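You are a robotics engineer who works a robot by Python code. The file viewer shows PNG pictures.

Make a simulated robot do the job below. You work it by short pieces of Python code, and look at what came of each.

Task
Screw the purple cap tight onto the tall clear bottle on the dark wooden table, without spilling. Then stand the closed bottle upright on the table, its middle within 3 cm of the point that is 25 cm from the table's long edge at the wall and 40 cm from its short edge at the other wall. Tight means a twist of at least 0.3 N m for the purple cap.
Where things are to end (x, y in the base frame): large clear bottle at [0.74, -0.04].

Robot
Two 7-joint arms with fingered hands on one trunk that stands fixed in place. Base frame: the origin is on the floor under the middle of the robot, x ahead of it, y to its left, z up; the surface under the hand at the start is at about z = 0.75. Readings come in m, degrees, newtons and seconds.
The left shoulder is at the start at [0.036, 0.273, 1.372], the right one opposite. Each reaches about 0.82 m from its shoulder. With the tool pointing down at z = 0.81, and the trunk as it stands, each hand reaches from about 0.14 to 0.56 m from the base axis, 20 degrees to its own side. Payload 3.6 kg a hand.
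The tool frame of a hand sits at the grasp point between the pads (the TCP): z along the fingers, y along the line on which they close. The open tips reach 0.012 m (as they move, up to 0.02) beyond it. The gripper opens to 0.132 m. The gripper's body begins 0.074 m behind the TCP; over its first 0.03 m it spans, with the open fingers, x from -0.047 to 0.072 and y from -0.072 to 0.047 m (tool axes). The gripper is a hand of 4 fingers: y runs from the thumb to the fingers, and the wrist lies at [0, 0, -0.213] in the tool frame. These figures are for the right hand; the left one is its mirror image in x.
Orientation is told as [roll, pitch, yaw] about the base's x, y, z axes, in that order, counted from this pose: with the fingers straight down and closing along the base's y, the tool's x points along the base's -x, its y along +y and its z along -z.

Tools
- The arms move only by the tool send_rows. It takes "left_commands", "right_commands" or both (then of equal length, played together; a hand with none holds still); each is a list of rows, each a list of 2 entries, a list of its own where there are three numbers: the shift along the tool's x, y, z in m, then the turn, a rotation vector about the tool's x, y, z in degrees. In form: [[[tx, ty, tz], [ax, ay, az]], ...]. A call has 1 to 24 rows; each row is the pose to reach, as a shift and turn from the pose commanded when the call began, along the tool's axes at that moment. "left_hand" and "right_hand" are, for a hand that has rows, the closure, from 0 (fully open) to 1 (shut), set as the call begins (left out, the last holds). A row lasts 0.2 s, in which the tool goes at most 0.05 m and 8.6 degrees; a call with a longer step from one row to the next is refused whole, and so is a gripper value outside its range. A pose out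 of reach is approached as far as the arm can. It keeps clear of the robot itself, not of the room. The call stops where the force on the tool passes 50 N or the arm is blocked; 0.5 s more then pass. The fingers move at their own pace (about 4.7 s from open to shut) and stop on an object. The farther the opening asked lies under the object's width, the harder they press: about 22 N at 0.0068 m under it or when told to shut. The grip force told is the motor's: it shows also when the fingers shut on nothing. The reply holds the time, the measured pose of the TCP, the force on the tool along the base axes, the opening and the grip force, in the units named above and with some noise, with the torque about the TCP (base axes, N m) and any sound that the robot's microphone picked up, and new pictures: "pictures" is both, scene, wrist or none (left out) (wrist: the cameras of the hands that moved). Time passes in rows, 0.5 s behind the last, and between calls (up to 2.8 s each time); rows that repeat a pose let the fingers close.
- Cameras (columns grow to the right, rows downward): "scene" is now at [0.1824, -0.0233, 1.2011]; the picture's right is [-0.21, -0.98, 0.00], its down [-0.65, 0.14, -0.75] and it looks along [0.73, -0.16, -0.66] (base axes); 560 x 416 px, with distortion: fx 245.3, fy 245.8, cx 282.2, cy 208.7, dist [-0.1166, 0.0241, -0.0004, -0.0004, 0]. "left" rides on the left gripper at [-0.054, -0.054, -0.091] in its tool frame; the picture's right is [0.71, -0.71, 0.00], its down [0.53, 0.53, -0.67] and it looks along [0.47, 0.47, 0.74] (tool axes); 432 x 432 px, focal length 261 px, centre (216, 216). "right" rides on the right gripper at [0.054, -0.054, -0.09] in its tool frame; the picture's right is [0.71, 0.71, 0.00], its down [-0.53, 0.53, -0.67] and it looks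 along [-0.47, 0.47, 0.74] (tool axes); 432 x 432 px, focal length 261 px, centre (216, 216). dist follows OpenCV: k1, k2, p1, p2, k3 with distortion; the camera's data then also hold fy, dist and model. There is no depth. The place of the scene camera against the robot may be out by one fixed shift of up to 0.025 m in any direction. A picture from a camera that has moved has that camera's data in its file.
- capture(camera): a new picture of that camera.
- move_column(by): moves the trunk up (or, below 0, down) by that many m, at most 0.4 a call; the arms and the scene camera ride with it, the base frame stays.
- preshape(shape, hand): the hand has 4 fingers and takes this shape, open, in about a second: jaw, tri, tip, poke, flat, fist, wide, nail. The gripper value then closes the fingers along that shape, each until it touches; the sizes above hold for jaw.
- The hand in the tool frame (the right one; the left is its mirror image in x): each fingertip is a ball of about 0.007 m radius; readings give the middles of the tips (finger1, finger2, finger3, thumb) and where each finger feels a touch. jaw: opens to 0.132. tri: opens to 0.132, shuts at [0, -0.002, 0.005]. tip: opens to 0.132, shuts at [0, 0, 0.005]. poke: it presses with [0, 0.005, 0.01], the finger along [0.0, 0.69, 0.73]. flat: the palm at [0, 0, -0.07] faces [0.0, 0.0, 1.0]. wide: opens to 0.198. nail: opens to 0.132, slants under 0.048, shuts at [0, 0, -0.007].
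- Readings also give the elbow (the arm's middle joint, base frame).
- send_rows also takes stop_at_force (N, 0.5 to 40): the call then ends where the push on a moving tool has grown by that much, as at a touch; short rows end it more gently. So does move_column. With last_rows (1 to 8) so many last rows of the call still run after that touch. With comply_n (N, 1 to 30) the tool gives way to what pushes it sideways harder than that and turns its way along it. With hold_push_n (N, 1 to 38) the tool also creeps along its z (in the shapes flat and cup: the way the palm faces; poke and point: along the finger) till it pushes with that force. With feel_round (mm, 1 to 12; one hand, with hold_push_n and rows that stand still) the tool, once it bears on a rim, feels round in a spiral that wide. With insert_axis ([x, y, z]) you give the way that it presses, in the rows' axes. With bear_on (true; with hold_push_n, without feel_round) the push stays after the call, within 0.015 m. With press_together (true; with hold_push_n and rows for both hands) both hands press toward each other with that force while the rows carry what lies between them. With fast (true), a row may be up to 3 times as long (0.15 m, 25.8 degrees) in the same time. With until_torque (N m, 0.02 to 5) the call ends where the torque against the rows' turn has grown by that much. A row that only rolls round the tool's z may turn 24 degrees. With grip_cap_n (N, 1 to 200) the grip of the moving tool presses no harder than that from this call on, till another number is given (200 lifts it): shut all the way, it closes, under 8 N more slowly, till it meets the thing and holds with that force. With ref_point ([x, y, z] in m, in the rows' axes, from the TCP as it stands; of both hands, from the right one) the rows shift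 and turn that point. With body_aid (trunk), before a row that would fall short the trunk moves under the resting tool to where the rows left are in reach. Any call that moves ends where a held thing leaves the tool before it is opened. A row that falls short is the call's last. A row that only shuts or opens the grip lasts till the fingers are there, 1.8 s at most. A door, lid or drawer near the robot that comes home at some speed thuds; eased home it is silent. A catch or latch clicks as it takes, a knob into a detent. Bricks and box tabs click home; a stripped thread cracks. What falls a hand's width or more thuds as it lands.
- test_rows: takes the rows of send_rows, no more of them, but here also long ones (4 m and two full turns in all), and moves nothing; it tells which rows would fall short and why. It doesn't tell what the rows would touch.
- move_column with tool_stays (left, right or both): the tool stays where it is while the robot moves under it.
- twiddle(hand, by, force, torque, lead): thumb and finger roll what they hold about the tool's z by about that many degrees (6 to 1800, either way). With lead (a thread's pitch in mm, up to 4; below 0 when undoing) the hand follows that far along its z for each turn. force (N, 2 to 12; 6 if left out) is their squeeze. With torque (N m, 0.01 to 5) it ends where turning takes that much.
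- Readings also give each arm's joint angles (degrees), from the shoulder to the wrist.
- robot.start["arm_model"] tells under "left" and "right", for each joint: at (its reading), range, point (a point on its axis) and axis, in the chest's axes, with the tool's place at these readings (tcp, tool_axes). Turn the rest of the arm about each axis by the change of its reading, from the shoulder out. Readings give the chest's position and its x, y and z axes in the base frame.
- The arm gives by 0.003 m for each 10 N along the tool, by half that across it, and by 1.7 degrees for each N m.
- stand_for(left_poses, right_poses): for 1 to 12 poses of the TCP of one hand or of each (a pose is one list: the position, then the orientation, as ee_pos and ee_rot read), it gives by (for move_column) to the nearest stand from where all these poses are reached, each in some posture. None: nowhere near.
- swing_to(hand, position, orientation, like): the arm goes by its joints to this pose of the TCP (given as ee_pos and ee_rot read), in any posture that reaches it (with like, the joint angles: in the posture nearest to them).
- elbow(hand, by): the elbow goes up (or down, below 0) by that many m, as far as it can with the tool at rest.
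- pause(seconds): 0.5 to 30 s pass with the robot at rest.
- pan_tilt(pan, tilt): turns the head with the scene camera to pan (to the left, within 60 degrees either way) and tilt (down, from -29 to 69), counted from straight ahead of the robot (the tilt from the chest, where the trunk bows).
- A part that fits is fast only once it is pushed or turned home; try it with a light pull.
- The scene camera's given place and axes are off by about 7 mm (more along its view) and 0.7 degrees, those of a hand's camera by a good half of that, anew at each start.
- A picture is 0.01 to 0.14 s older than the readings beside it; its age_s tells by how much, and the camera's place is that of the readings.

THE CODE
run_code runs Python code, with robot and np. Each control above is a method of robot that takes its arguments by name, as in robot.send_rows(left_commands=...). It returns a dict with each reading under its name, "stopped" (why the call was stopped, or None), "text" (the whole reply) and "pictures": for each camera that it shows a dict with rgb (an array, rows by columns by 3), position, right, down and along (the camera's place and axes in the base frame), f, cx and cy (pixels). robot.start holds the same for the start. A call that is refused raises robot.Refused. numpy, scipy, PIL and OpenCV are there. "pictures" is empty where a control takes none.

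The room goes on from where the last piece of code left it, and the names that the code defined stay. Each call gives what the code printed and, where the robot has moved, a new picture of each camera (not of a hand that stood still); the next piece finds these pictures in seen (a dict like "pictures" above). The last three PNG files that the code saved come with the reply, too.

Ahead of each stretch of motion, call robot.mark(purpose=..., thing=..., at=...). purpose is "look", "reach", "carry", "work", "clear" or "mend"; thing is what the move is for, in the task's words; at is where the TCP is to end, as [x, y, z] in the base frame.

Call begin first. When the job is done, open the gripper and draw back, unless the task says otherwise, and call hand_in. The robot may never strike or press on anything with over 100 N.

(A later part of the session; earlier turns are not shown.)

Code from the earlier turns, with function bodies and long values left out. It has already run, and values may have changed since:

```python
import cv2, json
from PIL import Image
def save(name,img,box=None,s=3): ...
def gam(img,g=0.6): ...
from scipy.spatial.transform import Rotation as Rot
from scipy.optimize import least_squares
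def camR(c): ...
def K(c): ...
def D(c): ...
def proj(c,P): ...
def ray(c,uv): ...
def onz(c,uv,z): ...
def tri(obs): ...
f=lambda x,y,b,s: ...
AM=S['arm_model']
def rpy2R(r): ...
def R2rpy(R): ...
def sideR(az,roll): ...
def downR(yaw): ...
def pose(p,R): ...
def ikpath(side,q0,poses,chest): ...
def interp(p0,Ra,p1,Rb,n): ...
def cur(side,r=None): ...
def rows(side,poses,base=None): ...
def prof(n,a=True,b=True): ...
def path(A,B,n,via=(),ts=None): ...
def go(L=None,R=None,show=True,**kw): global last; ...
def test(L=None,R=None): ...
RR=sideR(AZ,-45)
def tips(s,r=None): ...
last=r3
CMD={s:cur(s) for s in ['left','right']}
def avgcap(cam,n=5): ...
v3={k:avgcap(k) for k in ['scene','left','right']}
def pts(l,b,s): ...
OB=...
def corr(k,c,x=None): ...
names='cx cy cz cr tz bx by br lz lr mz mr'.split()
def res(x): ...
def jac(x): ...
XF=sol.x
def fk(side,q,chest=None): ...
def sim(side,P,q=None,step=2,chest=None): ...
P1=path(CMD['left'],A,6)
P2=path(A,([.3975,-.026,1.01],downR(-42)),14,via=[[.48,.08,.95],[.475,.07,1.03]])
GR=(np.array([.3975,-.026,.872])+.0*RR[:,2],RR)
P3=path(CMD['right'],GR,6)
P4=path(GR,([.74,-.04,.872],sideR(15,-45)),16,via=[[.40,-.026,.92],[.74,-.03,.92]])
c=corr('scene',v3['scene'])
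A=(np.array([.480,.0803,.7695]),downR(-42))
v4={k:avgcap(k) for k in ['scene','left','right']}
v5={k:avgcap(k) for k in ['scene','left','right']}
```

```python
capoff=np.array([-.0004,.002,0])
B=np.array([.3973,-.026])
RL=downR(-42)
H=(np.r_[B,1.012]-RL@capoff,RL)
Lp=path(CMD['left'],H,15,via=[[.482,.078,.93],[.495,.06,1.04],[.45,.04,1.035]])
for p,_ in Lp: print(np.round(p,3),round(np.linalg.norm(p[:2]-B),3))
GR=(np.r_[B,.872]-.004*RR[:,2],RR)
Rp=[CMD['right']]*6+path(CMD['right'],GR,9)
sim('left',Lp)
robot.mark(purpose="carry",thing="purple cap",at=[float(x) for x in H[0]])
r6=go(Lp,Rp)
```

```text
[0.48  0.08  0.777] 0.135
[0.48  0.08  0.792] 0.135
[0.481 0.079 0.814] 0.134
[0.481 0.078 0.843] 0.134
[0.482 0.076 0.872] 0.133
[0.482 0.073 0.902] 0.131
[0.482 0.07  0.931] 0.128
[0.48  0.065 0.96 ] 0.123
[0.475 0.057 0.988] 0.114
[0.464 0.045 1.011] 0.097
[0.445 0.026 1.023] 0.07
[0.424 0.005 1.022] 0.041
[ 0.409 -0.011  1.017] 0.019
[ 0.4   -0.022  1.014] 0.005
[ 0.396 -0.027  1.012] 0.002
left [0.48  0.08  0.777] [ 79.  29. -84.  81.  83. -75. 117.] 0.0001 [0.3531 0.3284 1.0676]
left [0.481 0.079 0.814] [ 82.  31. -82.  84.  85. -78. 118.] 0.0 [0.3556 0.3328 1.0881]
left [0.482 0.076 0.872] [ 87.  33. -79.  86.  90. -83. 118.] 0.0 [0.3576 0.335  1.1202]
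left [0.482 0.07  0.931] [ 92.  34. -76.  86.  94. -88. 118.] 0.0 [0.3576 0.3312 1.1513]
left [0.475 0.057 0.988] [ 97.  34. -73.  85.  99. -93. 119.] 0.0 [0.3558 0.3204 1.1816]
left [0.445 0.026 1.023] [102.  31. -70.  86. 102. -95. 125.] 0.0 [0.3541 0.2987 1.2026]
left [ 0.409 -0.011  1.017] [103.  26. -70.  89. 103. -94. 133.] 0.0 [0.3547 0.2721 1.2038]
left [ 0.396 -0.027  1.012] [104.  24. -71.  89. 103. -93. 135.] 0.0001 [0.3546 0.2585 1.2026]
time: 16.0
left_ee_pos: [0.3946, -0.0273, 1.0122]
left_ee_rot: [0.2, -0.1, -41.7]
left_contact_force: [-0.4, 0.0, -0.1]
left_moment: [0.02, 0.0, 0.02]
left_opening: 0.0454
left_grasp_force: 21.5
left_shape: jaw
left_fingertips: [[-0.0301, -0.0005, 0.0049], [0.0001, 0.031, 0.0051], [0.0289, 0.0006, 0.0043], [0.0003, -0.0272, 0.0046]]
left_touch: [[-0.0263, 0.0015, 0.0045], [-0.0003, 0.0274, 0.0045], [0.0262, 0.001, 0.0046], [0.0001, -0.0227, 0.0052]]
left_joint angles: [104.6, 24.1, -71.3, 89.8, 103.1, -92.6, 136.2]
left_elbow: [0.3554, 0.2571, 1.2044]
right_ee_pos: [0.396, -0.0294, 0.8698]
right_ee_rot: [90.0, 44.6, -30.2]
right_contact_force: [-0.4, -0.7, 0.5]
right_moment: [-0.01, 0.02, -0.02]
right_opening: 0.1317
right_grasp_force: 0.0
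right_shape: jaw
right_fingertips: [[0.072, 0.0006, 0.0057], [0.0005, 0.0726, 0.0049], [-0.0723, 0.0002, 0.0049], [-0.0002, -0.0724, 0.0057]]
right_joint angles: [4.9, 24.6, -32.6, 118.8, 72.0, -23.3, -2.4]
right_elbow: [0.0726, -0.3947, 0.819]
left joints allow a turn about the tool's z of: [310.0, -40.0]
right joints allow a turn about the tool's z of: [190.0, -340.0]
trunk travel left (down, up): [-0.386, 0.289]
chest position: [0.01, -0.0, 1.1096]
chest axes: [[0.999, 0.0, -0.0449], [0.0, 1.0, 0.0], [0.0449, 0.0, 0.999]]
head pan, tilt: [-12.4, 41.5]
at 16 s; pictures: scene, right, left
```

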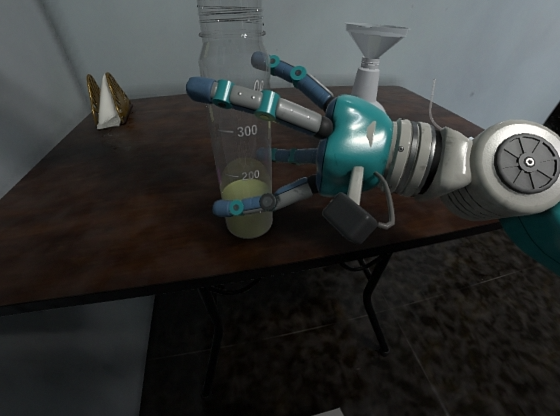

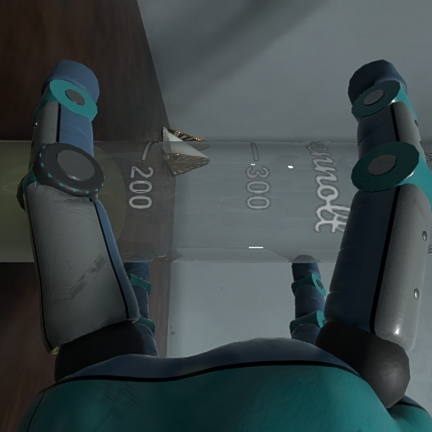

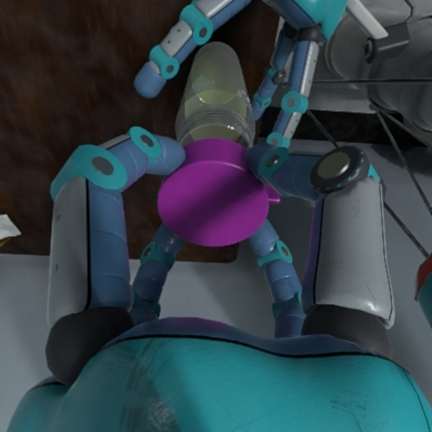

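```python
v6={k:avgcap(k) for k in ['scene','left','right']}
save('a.png',gam(v6['right']['rgb']),(80,110,350,300),5)
save('b.png',gam(v6['left']['rgb']),(130,20,300,260),5)
g=v6['right']['rgb'].mean(2)
E=[]
for x0,x1 in [(108,125),(130,140),(215,240),(270,285)]:
    p=g[:,x0:x1].mean(1);d=np.abs(np.diff(p))
    for a,b in [(132,147),(255,270)]:
        i=a+np.argmax(d[a:b]);w=d[i-1:i+2];y=(w*np.arange(i-1,i+2)).sum()/w.sum()+.5
        print(x0,y,d[i]);E.append(((x0+x1)/2,y))
OB.append(('right',v6['right'],'side',np.array(E)[[0,1,2,4,5,6,7]]))
OB.append(('left',v4['left'],'captop',pts([(495,311),(350,347),(250,440),(220,530),(265,648),(380,726),(500,747),(640,720),(740,645),(783,530),(750,435),(660,358)],(115,95),5)))
OB.append(('left',v4['left'],'capbot',pts([(500,199),(390,222),(610,222),(300,295),(700,295)],(115,95),5)))
sol=least_squares(res,XF,jac=jac,loss='soft_l1',x_scale=.003,max_nfev=25);XF=sol.x
print(XF[:18].reshape(3,6));G=dict(zip(names,np.round(XF[18:],4)));print(G)
p,R=cur('right');print('bottle in right tool',R.T@(np.array([G['bx'],G['by'],p[2]])-p))
```

```text
108 140.65314136125656 9.262745098039218
108 262.4914675767918 1.8117647058823678
130 145.35087719298247 1.9066666666666734
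130 261.55958279009127 25.96666666666667
215 141.65388975485334 10.89333333333336
215 262.4122899159664 8.38933333333334
270 141.54178441663302 13.32888888888887
270 262.44971870604786 11.328888888888883
[[-0.0067  0.0056 -0.0038 -0.0036 -0.0127  0.0103]
 [-0.0004  0.0028 -0.0055 -0.0039  0.0057  0.0053]
 [-0.0037 -0.0001 -0.002   0.006  -0.0016 -0.0021]]
{'cx': np.float64(0.4811), 'cy': np.float64(0.0806), 'cz': np.float64(0.7714), 'cr': np.float64(0.0266), 'tz': np.float64(0.7517), 'bx': np.float64(0.3982), 'by': np.float64(-0.0259), 'br': np.float64(0.0279), 'lz': np.float64(0.7988), 'lr': np.float64(0.0272), 'mz': np.float64(0.9717), 'mr': np.float64(0.0236)}
bottle in right tool [-0.0001  0.0001  0.0041]
at 16 s; pictures: a.png, b.png
```

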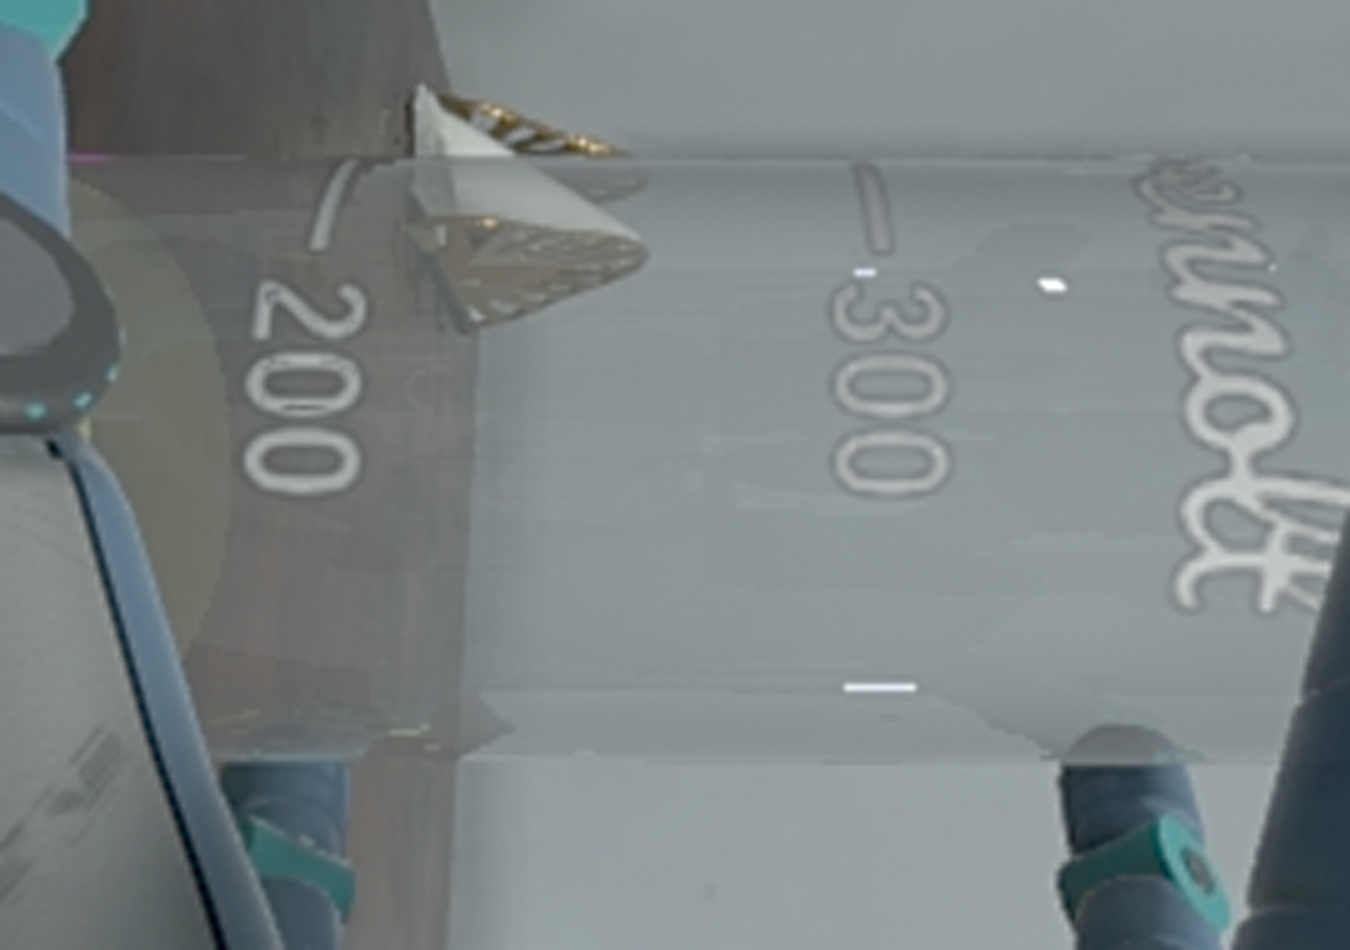

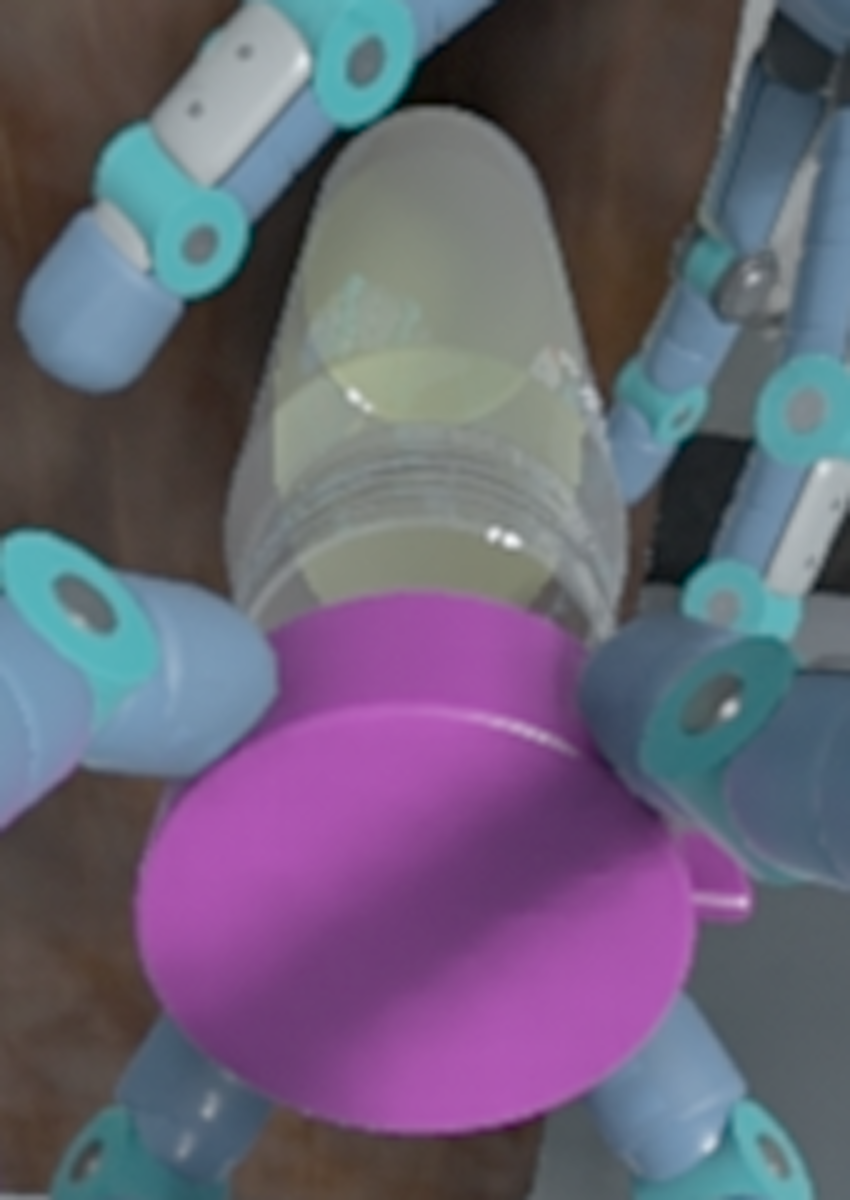

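```python
robot.mark(purpose="reach",thing="tall clear bottle",at=[float(x) for x in GR[0]])
r7=go(None,[GR]*3,right_hand=1.0)
v7={k:avgcap(k) for k in ['scene','left','right']}
robot.mark(purpose="look",thing="mouth of the tall clear bottle",at=[float(x) for x in H[0]])
r8=robot.pan_tilt(pan=-2,tilt=15);last=r8;print(r8['text'])
v8={k:avgcap(k) for k in ['scene','left','right']}
save('a.png',gam(v8['scene']['rgb']),(170,20,400,400),3)
save('b.png',gam(v8['left']['rgb']),(130,20,300,260),5)
```

```text
time: 19.7
left_ee_pos: [0.3949, -0.027, 1.0121]
left_ee_rot: [0.1, 0.0, -41.7]
left_contact_force: [-0.4, 0.0, -0.9]
left_mean force: [-0.06, -0.11, -0.1]
left_moment: [0.01, 0.02, 0.0]
left_opening: 0.0455
left_grasp_force: 22.2
left_shape: jaw
left_fingertips: [[-0.0301, -0.0005, 0.0049], [0.0001, 0.031, 0.0051], [0.0289, 0.0006, 0.0043], [0.0003, -0.0272, 0.0046]]
left_touch: [[-0.0262, 0.0021, 0.004], [-0.0007, 0.0277, 0.0053], [0.0254, 0.0006, 0.0038], [-0.0005, -0.0224, 0.0047]]
left_joint angles: [104.5, 24.2, -71.3, 89.7, 103.1, -92.7, 136.2]
left_elbow: [0.3554, 0.2571, 1.2044]
right_ee_pos: [0.396, -0.0295, 0.8699]
right_ee_rot: [90.1, 44.6, -30.2]
right_contact_force: [0.1, 0.4, 0.3]
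right_mean force: [0.11, 0.12, 0.02]
right_moment: [-0.02, 0.01, 0.0]
right_opening: 0.0731
right_grasp_force: 22.0
right_shape: jaw
right_fingertips: [[0.0436, -0.0006, 0.0057], [0.0001, 0.0422, 0.0046], [-0.0412, -0.0001, 0.0044], [-0.0007, -0.0446, 0.0064]]
right_touch: [[0.0423, 0.0022, 0.0049], [0.0019, 0.0404, 0.0052], [-0.0389, -0.0023, 0.0058], [-0.0016, -0.0418, 0.0056]]
right_joint angles: [4.9, 24.6, -32.6, 118.8, 72.1, -23.2, -2.5]
right_elbow: [0.0726, -0.3947, 0.819]
right joints allow a turn about the tool's z of: [190.0, -340.0]
trunk travel left (down, up): [-0.386, 0.289]
chest position: [0.0101, -0.0, 1.1096]
chest axes: [[0.999, 0.0, -0.0449], [0.0, 1.0, 0.0], [0.0449, 0.0, 0.999]]
head pan, tilt: [-12.4, 41.5]
time: 21.0
left_ee_pos: [0.3949, -0.027, 1.0121]
left_ee_rot: [0.1, 0.0, -41.7]
left_contact_force: [0.0, 0.0, -0.3]
left_moment: [0.0, 0.02, 0.01]
left_opening: 0.0458
left_grasp_force: 21.8
left_shape: jaw
left_fingertips: [[-0.0299, -0.0002, 0.0038], [0.0001, 0.031, 0.0051], [0.0289, 0.0006, 0.0043], [0.0003, -0.0272, 0.0046]]
left_touch: [[-0.0261, 0.0007, 0.0041], [-0.0003, 0.0275, 0.0046], [0.0262, 0.0008, 0.0037], [0.0006, -0.023, 0.0054]]
left_joint angles: [104.5, 24.2, -71.3, 89.7, 103.1, -92.7, 136.2]
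left_elbow: [0.3554, 0.2571, 1.2044]
right_ee_pos: [0.396, -0.0295, 0.8698]
right_ee_rot: [90.1, 44.6, -30.2]
right_contact_force: [1.1, 0.1, 0.0]
right_moment: [0.05, -0.03, 0.01]
right_opening: 0.0731
right_grasp_force: 22.1
right_shape: jaw
right_fingertips: [[0.0436, -0.0006, 0.0057], [0.0001, 0.0422, 0.0046], [-0.0412, -0.0001, 0.0044], [-0.0007, -0.0446, 0.0064]]
right_touch: [[0.0421, 0.0023, 0.0047], [0.0021, 0.0399, 0.0057], [-0.0388, -0.0021, 0.0048], [-0.0019, -0.042, 0.0043]]
right_joint angles: [4.9, 24.6, -32.6, 118.8, 72.1, -23.2, -2.5]
right_elbow: [0.0726, -0.3947, 0.819]
trunk travel left (down, up): [-0.386, 0.289]
chest position: [0.0101, -0.0, 1.1096]
chest axes: [[0.999, 0.0, -0.0449], [0.0, 1.0, 0.0], [0.0449, 0.0, 0.999]]
head pan, tilt: [-2.0, 15.0]
at 21 s; pictures: scene, right, a.png, b.png
```

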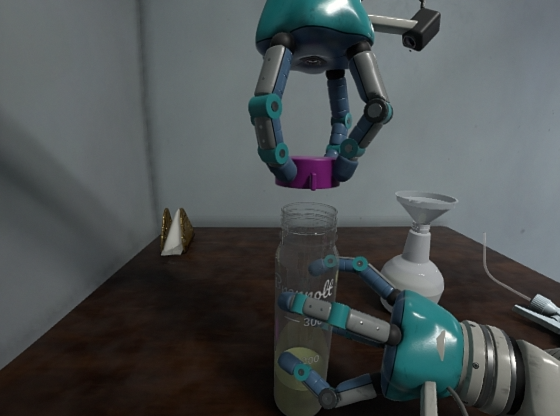

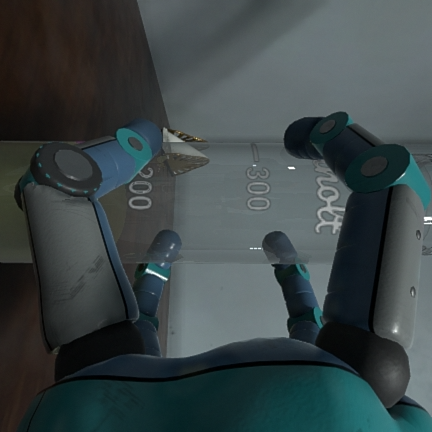

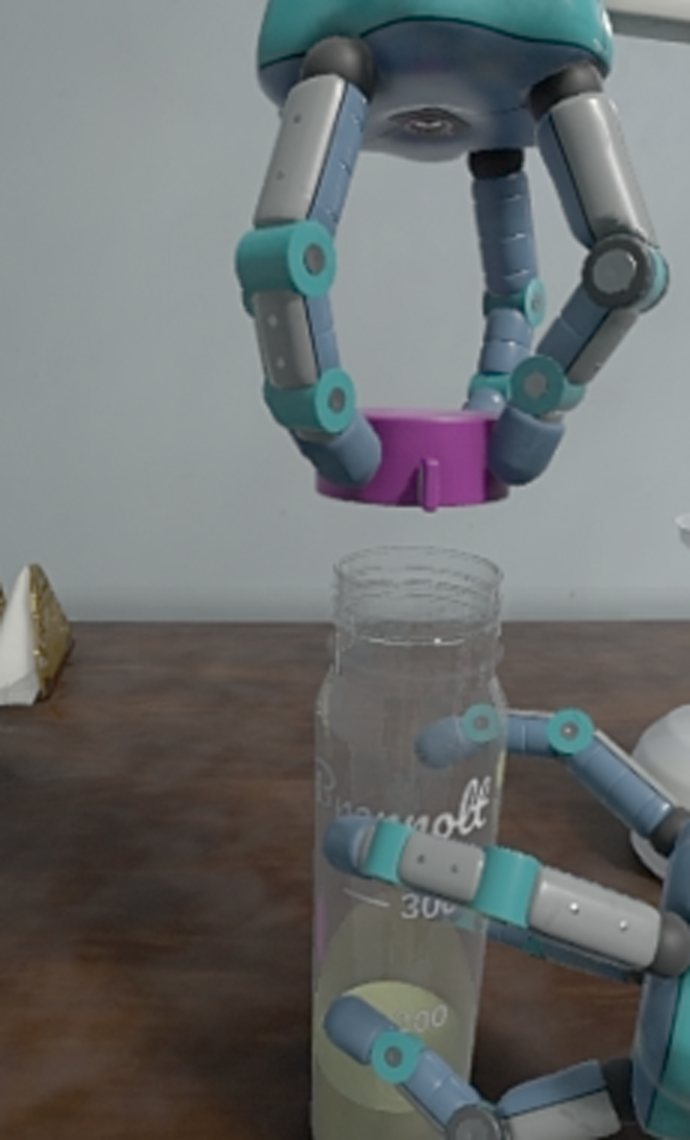

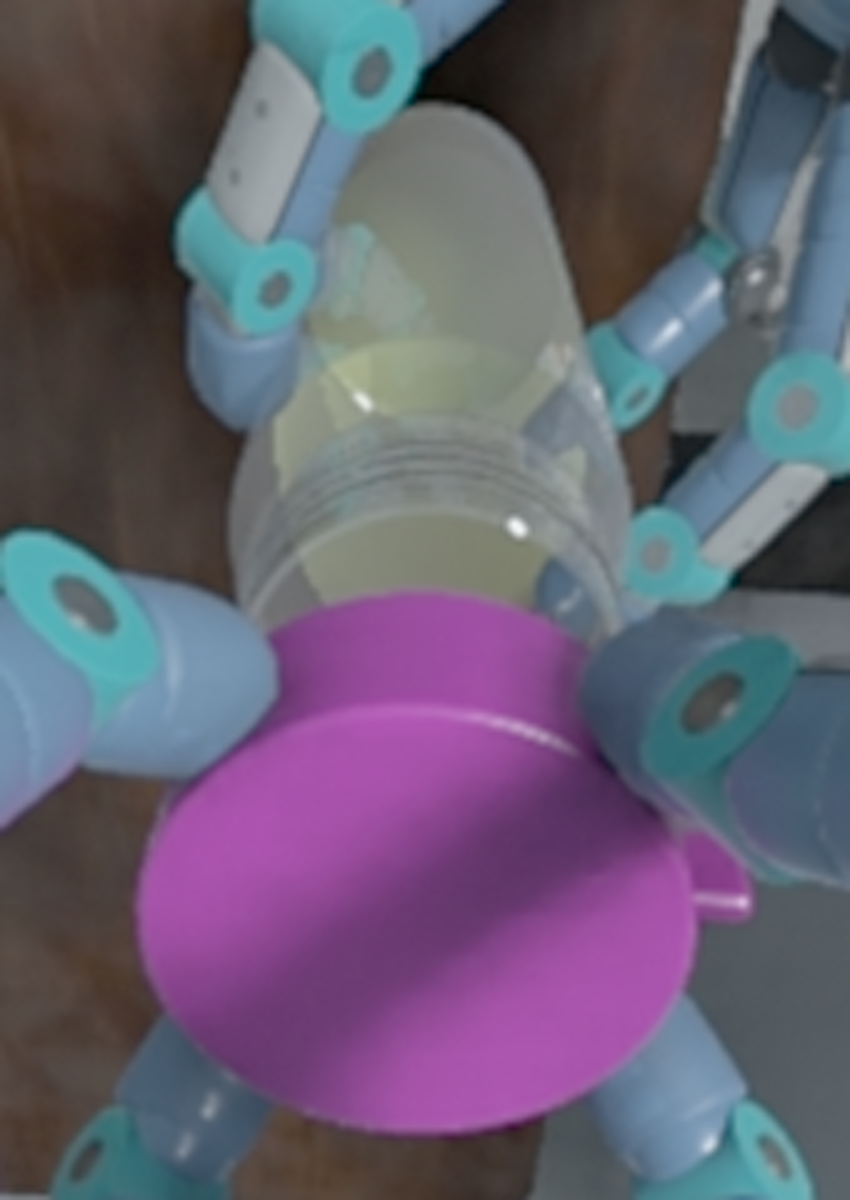

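```python
def st(img,box,s):
    im=img[box[1]:box[3],box[0]:box[2]].astype(float);lo,hi=np.percentile(im,[.5,99.7]);im=np.clip((im-lo)/(hi-lo),0,1)*255
    return cv2.resize(im.astype(np.uint8),None,fx=s,fy=s,interpolation=cv2.INTER_CUBIC)
Image.fromarray(st(v8['scene']['rgb'],(260,145,360,260),10)).save('a.png')
Image.fromarray(st(v8['left']['rgb'],(150,90,290,255),7)).save('b.png')
print(v8['scene']['position'])
```

```text
[ 0.2027 -0.0043  1.0228]
at 21 s; pictures: a.png, b.png
```

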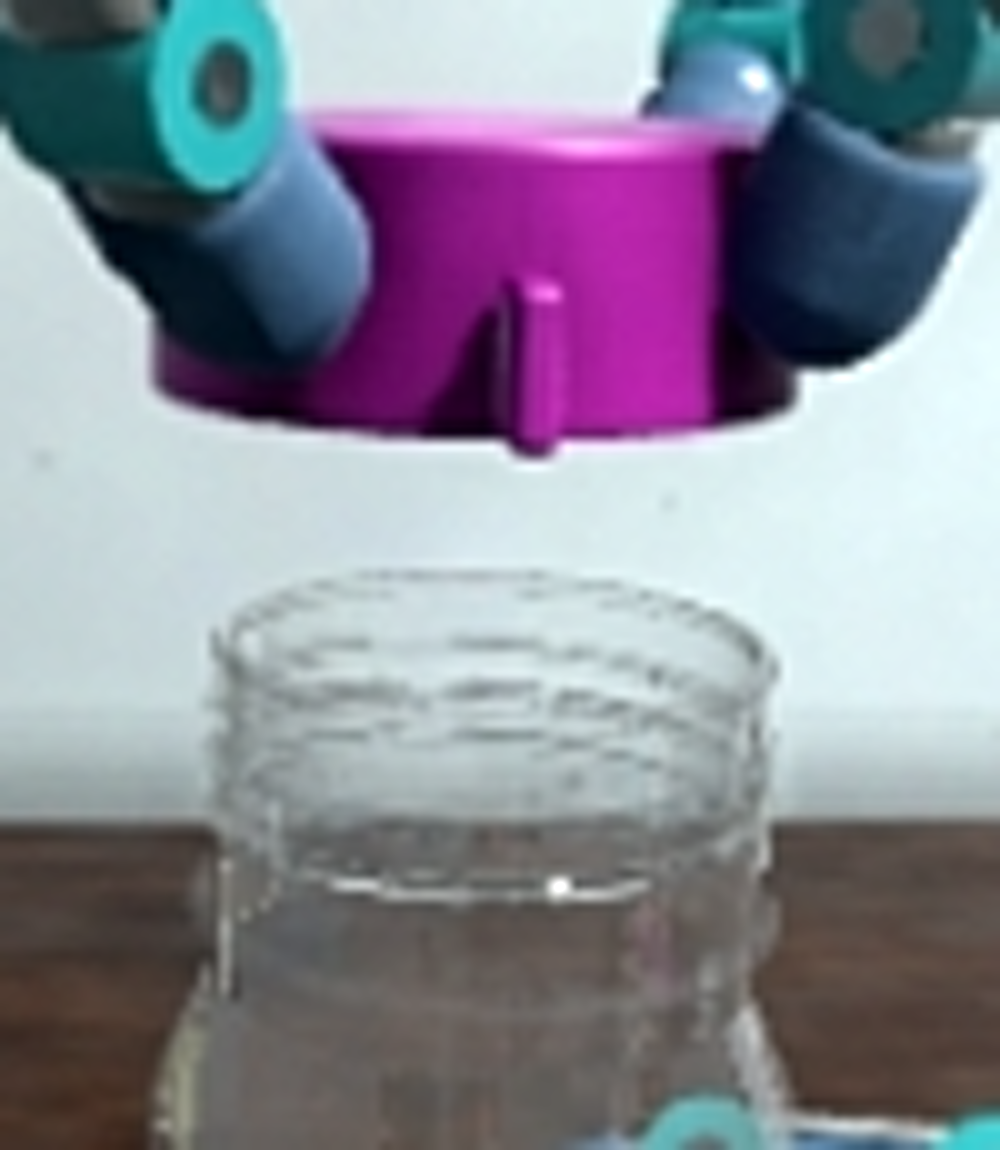

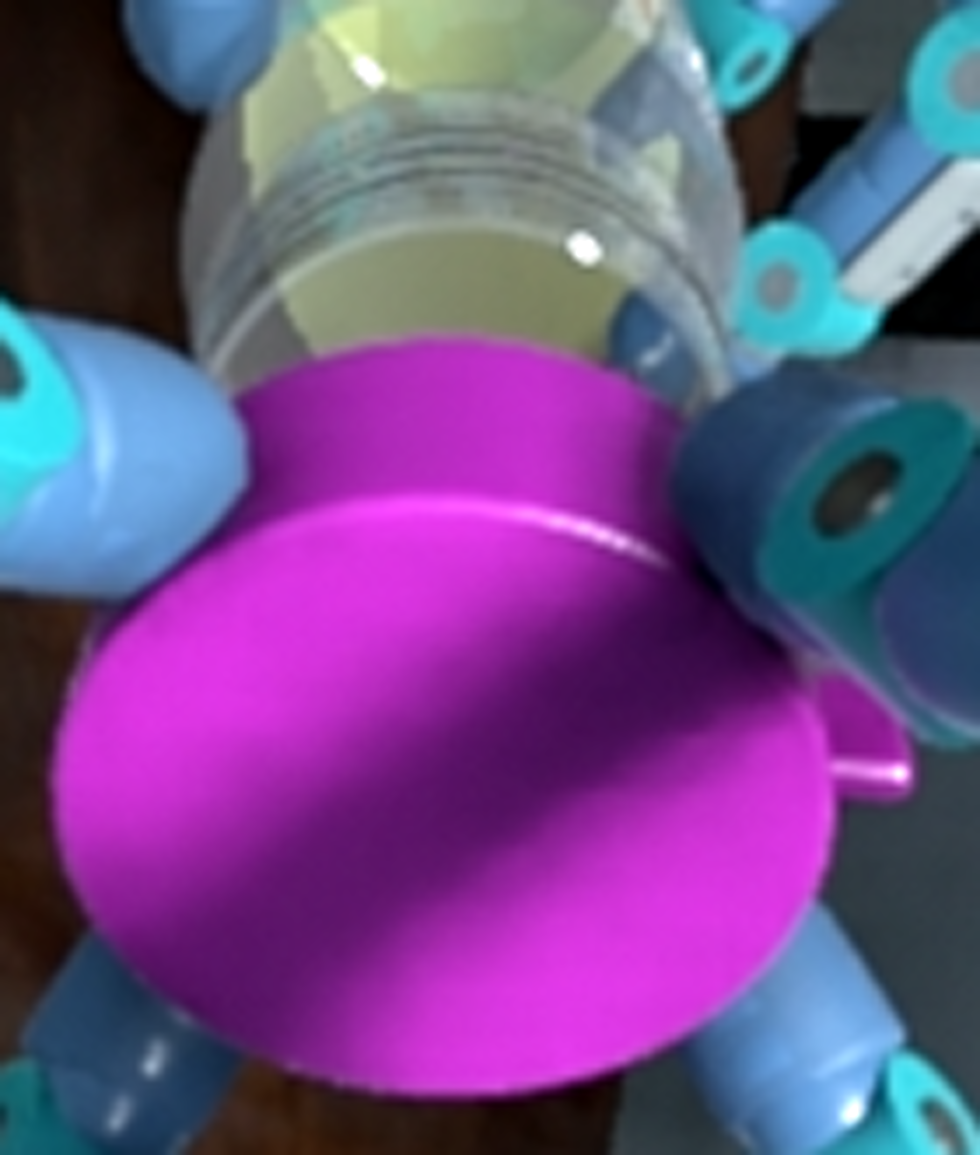

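```python
def circ(c3,r,n=(0,0)):
    th=np.linspace(0,2*np.pi,181);return np.array(c3)+Rot.from_rotvec([n[0],n[1],0]).apply(np.c_[r*np.cos(th),r*np.sin(th),0*th])
def cres(c,P,U): 
    pr=proj(c,P).astype(np.float32);return [cv2.pointPolygonTest(pr,(float(u[0]),float(u[1])),True) for u in U]
def lsq(fn,x0):
    j=lambda x:np.array([(np.array(fn(x+h))-np.array(fn(x-h)))/2e-4 for h in np.eye(len(x))*1e-4]).T
    s=least_squares(fn,x0,jac=j,x_scale=.002);return s.x,np.sqrt(np.mean(s.fun**2))
cs=corr('scene',v8['scene']);cl=corr('left',v8['left'])
sb=pts([(153,380),(200,410),(300,428),(420,437),(620,438),(720,428),(780,412),(798,392)],(260,145),10)
stp=pts([(400,115),(520,114),(620,119),(400,150),(560,156),(720,153)],(260,145),10)
sm=pts([(215,645),(290,592),(400,574),(500,572),(620,586),(720,615),(778,668)],(260,145),10)
lb=pts([(240,400),(330,355),(450,335),(570,355),(680,418)],(150,90),7)
lt=pts([(440,497),(260,535),(110,640),(52,775),(100,930),(250,1055),(450,1100),(650,1055),(800,915),(836,790),(790,660),(640,548)],(150,90),7)
lm=pts([(203,375),(240,305),(300,252),(380,220),(460,211),(560,226),(640,270),(700,330),(731,390)],(150,90),7)
def fcap(x):
    n=x[3:5];top=x[:3]+Rot.from_rotvec([n[0],n[1],0]).apply([0,0,.0197])
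    return cres(cs,circ(x[:3],.0266,n),sb)+cres(cl,circ(x[:3],.0266,n),lb)+cres(cl,circ(top,.0262,n),lt)+cres(cs,circ(top,.0262,n),stp)
xc,e=lsq(fcap,[.397,-.026,.996,0,0]);print(xc,np.degrees(xc[3:]),e)
xm,e=lsq(lambda x:cres(cs,circ(x[:3],x[3]),sm)+cres(cl,circ(x[:3],x[3]),lm),[.397,-.026,.972,.0235]);print(xm,e)
print(xm[:3]-xc[:3], 'tcp',last['left_ee_pos'])
```

```text
[ 0.3965 -0.0218  0.9896  0.0275 -0.0315] [ 1.5758 -1.8068] 2.190122009833392
[ 0.3956 -0.027   0.967   0.0229] 1.2225713659001884
[-0.0009 -0.0052 -0.0226] tcp [0.3949, -0.027, 1.0121]
at 21 s; pictures: none, as the robot has not moved
```

```python
def fall(x):
    c=dict(cs);c['position']=cs['position']+x[9:12]
    n=x[3:5];top=x[:3]+Rot.from_rotvec([n[0],n[1],0]).apply([0,0,x[12]])
    return cres(c,circ(x[:3],.0266,n),sb)+cres(cl,circ(x[:3],.0266,n),lb)+cres(cl,circ(top,x[13],n),lt)+cres(c,circ(top,x[13],n),stp)+cres(c,circ(x[5:8],x[8]),sm)+cres(cl,circ(x[5:8],x[8]),lm)
x,e=lsq(fall,[.397,-.026,.996,0,0,.397,-.026,.972,.0235,0,0,0,.02,.0262]);print(x,np.degrees(x[3:5]),e);print('offset',x[5:8]-x[:3])
print(np.round(fall(x),1))
# bottle axis from right hand camera
def edges(c):
    g=c['rgb'].mean(2);out=[]
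    for x0,x1 in [(118,135),(215,240),(250,262),(305,325)]:
        d=np.abs(np.diff(g[:,x0:x1].mean(1)))
        for a,b in [(136,146),(258,268)]:
            i=a+np.argmax(d[a:b]);w=d[i-1:i+2];out.append(round((w*np.arange(i-1,i+2)).sum()/w.sum()+.5,1))
    return np.array(out)
print(edges(v6['right']),edges(v8['right']))
```

```text
[ 0.3964 -0.0241  0.9927 -0.0077 -0.005   0.3958 -0.0269  0.9708  0.0238
 -0.0025  0.0031  0.0053  0.0206  0.0264] [-0.442  -0.2854] 0.3201113816108736
offset [-0.0006 -0.0028 -0.0219]
[ 0.1 -0.1 -0.   0.1 -0.   0.   0.1 -0.2  0.7 -0.  -0.6 -0.5  0.4 -0.4
  0.2 -0.  -0.4  0.4 -0.  -0.5 -0.2  0.7 -0.3 -0.3  0.7  0.1 -0.1  0.
  0.1 -0.2 -0.2 -0.3  0.1 -0.2 -0.4 -0.2  0.3 -0.1  0.8 -0.1 -0.5 -0.2
  0.  -0.2  0.2  0.1  0.1]
[140.7 261.8 141.7 262.4 142.4 262.3 141.4 262.6] [136.7 262.7 142.8 263.2 142.6 263.5 143.2 263.4]
at 21 s; pictures: none, as the robot has not moved
```

```python
p0,_=cur('left')
T=(CMD['left'][0]+[-.0006,-.0027,-.017],RL)
robot.mark(purpose="carry",thing="purple cap",at=[float(T[0][0]),float(T[0][1]),0.98])
r9=go(path(CMD['left'],T,3,ts=[.35,.8,1]))
v9={k:avgcap(k) for k in ['scene','left']}
Image.fromarray(st(v9['scene']['rgb'],(260,145,360,260),10)).save('a.png')
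Image.fromarray(st(v9['left']['rgb'],(150,90,290,255),7)).save('b.png')
print(cur('left')[0]-p0)
```

```text
time: 22.1
left_ee_pos: [0.394, -0.0308, 0.9941]
left_ee_rot: [0.1, 0.0, -41.7]
left_contact_force: [0.2, -0.2, -0.2]
left_moment: [0.01, -0.03, 0.01]
left_opening: 0.0451
left_grasp_force: 22.0
left_shape: jaw
left_fingertips: [[-0.0299, -0.0002, 0.0038], [0.0001, 0.031, 0.0051], [0.0289, 0.0006, 0.0043], [0.0003, -0.0272, 0.0046]]
left_touch: [[-0.0266, 0.0013, 0.0043], [0.0002, 0.0265, 0.0044], [0.0267, -0.0004, 0.0046], [0.0004, -0.0232, 0.0044]]
left_joint angles: [103.2, 23.3, -72.3, 90.1, 101.6, -91.3, 136.8]
left_elbow: [0.3556, 0.2573, 1.1974]
right_ee_pos: [0.396, -0.0295, 0.8698]
right_ee_rot: [90.1, 44.6, -30.2]
right_contact_force: [0.0, 0.5, 0.6]
right_moment: [0.01, -0.03, 0.04]
right_opening: 0.0731
right_grasp_force: 22.2
right_shape: jaw
right_fingertips: [[0.0436, -0.0006, 0.0057], [0.0001, 0.0422, 0.0046], [-0.0412, -0.0001, 0.0044], [-0.0007, -0.0446, 0.0064]]
right_touch: [[0.0425, 0.0019, 0.0054], [0.0025, 0.0404, 0.0051], [-0.039, -0.0016, 0.005], [-0.0032, -0.0417, 0.0049]]
right_joint angles: [4.9, 24.6, -32.6, 118.9, 72.1, -23.2, -2.5]
right_elbow: [0.0726, -0.3947, 0.819]
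left joints allow a turn about the tool's z of: [310.0, -70.0]
trunk travel left (down, up): [-0.386, 0.289]
chest position: [0.0101, -0.0, 1.1096]
chest axes: [[0.999, 0.0, -0.0449], [0.0, 1.0, 0.0], [0.0449, 0.0, 0.999]]
head pan, tilt: [-2.0, 15.0]
[-0.0009 -0.0038 -0.018 ]
at 22 s; pictures: scene, left, a.png, b.png
```

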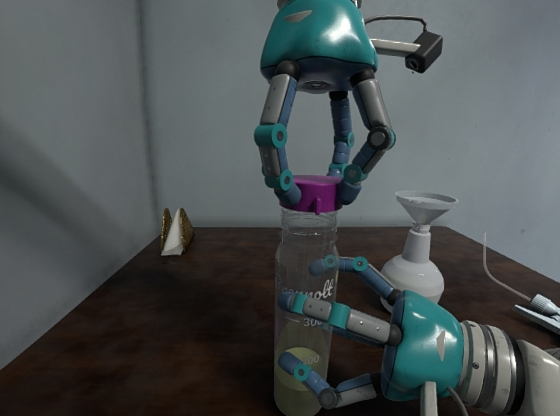

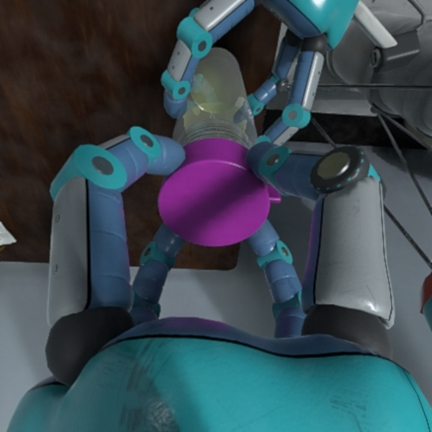

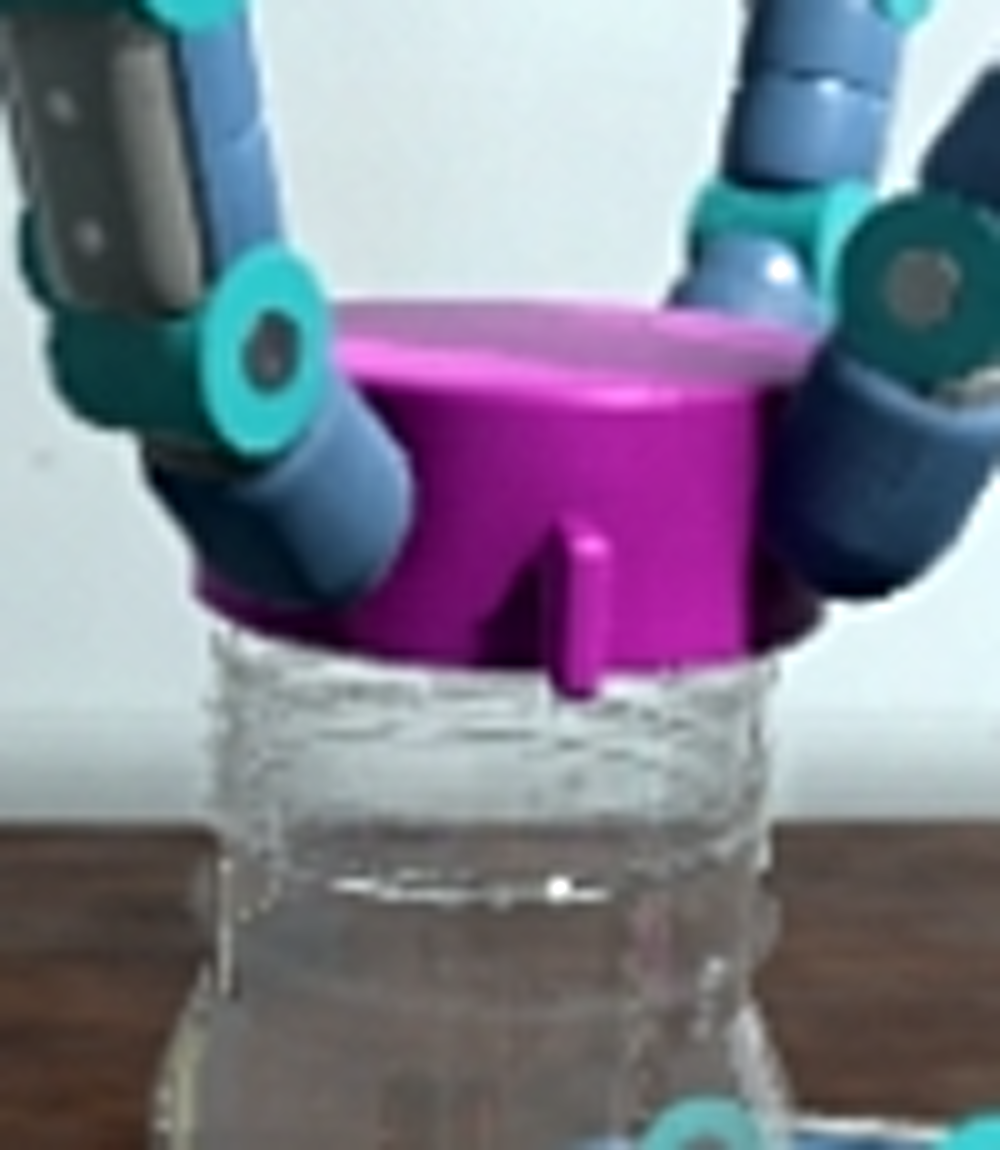

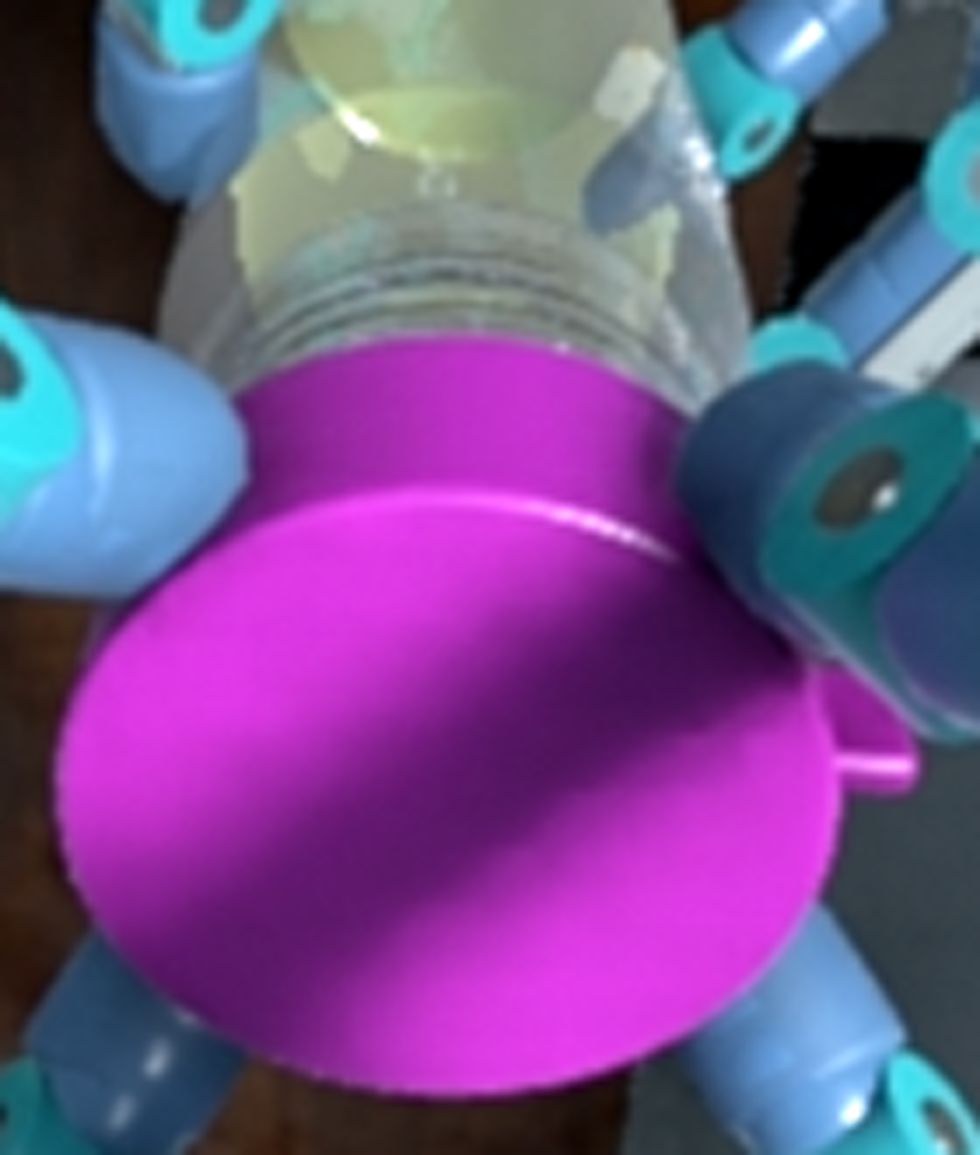

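```python
c0=CMD['left'][0]+[.0005,.001,0]
P=[(c0-[0,0,.002*(i+1)],RL) for i in range(12)]
r10=go(P,stop_at_force=4)
v10={k:avgcap(k) for k in ['scene','left']}
Image.fromarray(st(v10['scene']['rgb'],(260,145,360,260),10)).save('a.png')
Image.fromarray(st(v10['left']['rgb'],(150,90,290,255),7)).save('b.png')
```

```text
time: 24.7
left_ee_pos: [0.3949, -0.0288, 0.9773]
left_ee_rot: [0.1, 0.0, -41.7]
left_contact_force: [-0.8, 0.2, 1.9]
left_moment: [-0.01, 0.03, -0.03]
left_opening: 0.0451
left_grasp_force: 22.2
left_shape: jaw
left_fingertips: [[-0.0299, -0.0002, 0.0038], [-0.0004, 0.0306, 0.004], [0.0289, 0.0006, 0.0043], [0.0003, -0.0272, 0.0046]]
left_touch: [[-0.0255, 0.0009, 0.0042], [0.0004, 0.0273, 0.0038], [0.0262, 0.0004, 0.0035], [-0.0002, -0.0243, 0.005]]
left_joint angles: [101.6, 23.0, -73.3, 90.8, 100.1, -90.1, 137.0]
left_elbow: [0.3552, 0.2578, 1.1878]
right_ee_pos: [0.396, -0.0297, 0.8697]
right_ee_rot: [90.0, 44.6, -30.3]
right_contact_force: [0.2, 0.4, 0.3]
right_moment: [-0.01, 0.0, -0.03]
right_opening: 0.0732
right_grasp_force: 22.6
right_shape: jaw
right_fingertips: [[0.0436, -0.0006, 0.0057], [-0.0004, 0.0426, 0.005], [-0.0412, -0.0001, 0.0044], [-0.0007, -0.0446, 0.0064]]
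right_touch: [[0.0424, 0.0015, 0.0049], [0.0014, 0.0405, 0.0048], [-0.039, -0.0026, 0.0055], [-0.0014, -0.0423, 0.0049]]
right_joint angles: [4.9, 24.6, -32.6, 118.8, 72.0, -23.3, -2.4]
right_elbow: [0.0726, -0.3947, 0.819]
left joints allow a turn about the tool's z of: [310.0, -70.0]
trunk travel left (down, up): [-0.386, 0.29]
chest position: [0.0099, -0.0, 1.1095]
chest axes: [[0.999, 0.0, -0.0448], [0.0, 1.0, 0.0], [0.0448, 0.0, 0.999]]
head pan, tilt: [-2.0, 15.0]
stopped in row 11 (left hand): the force on the tool changed by as much as was asked; the commanded pose now lies on the row's line, as far along as the tool got
at 25 s; pictures: scene, left, a.png, b.png
```

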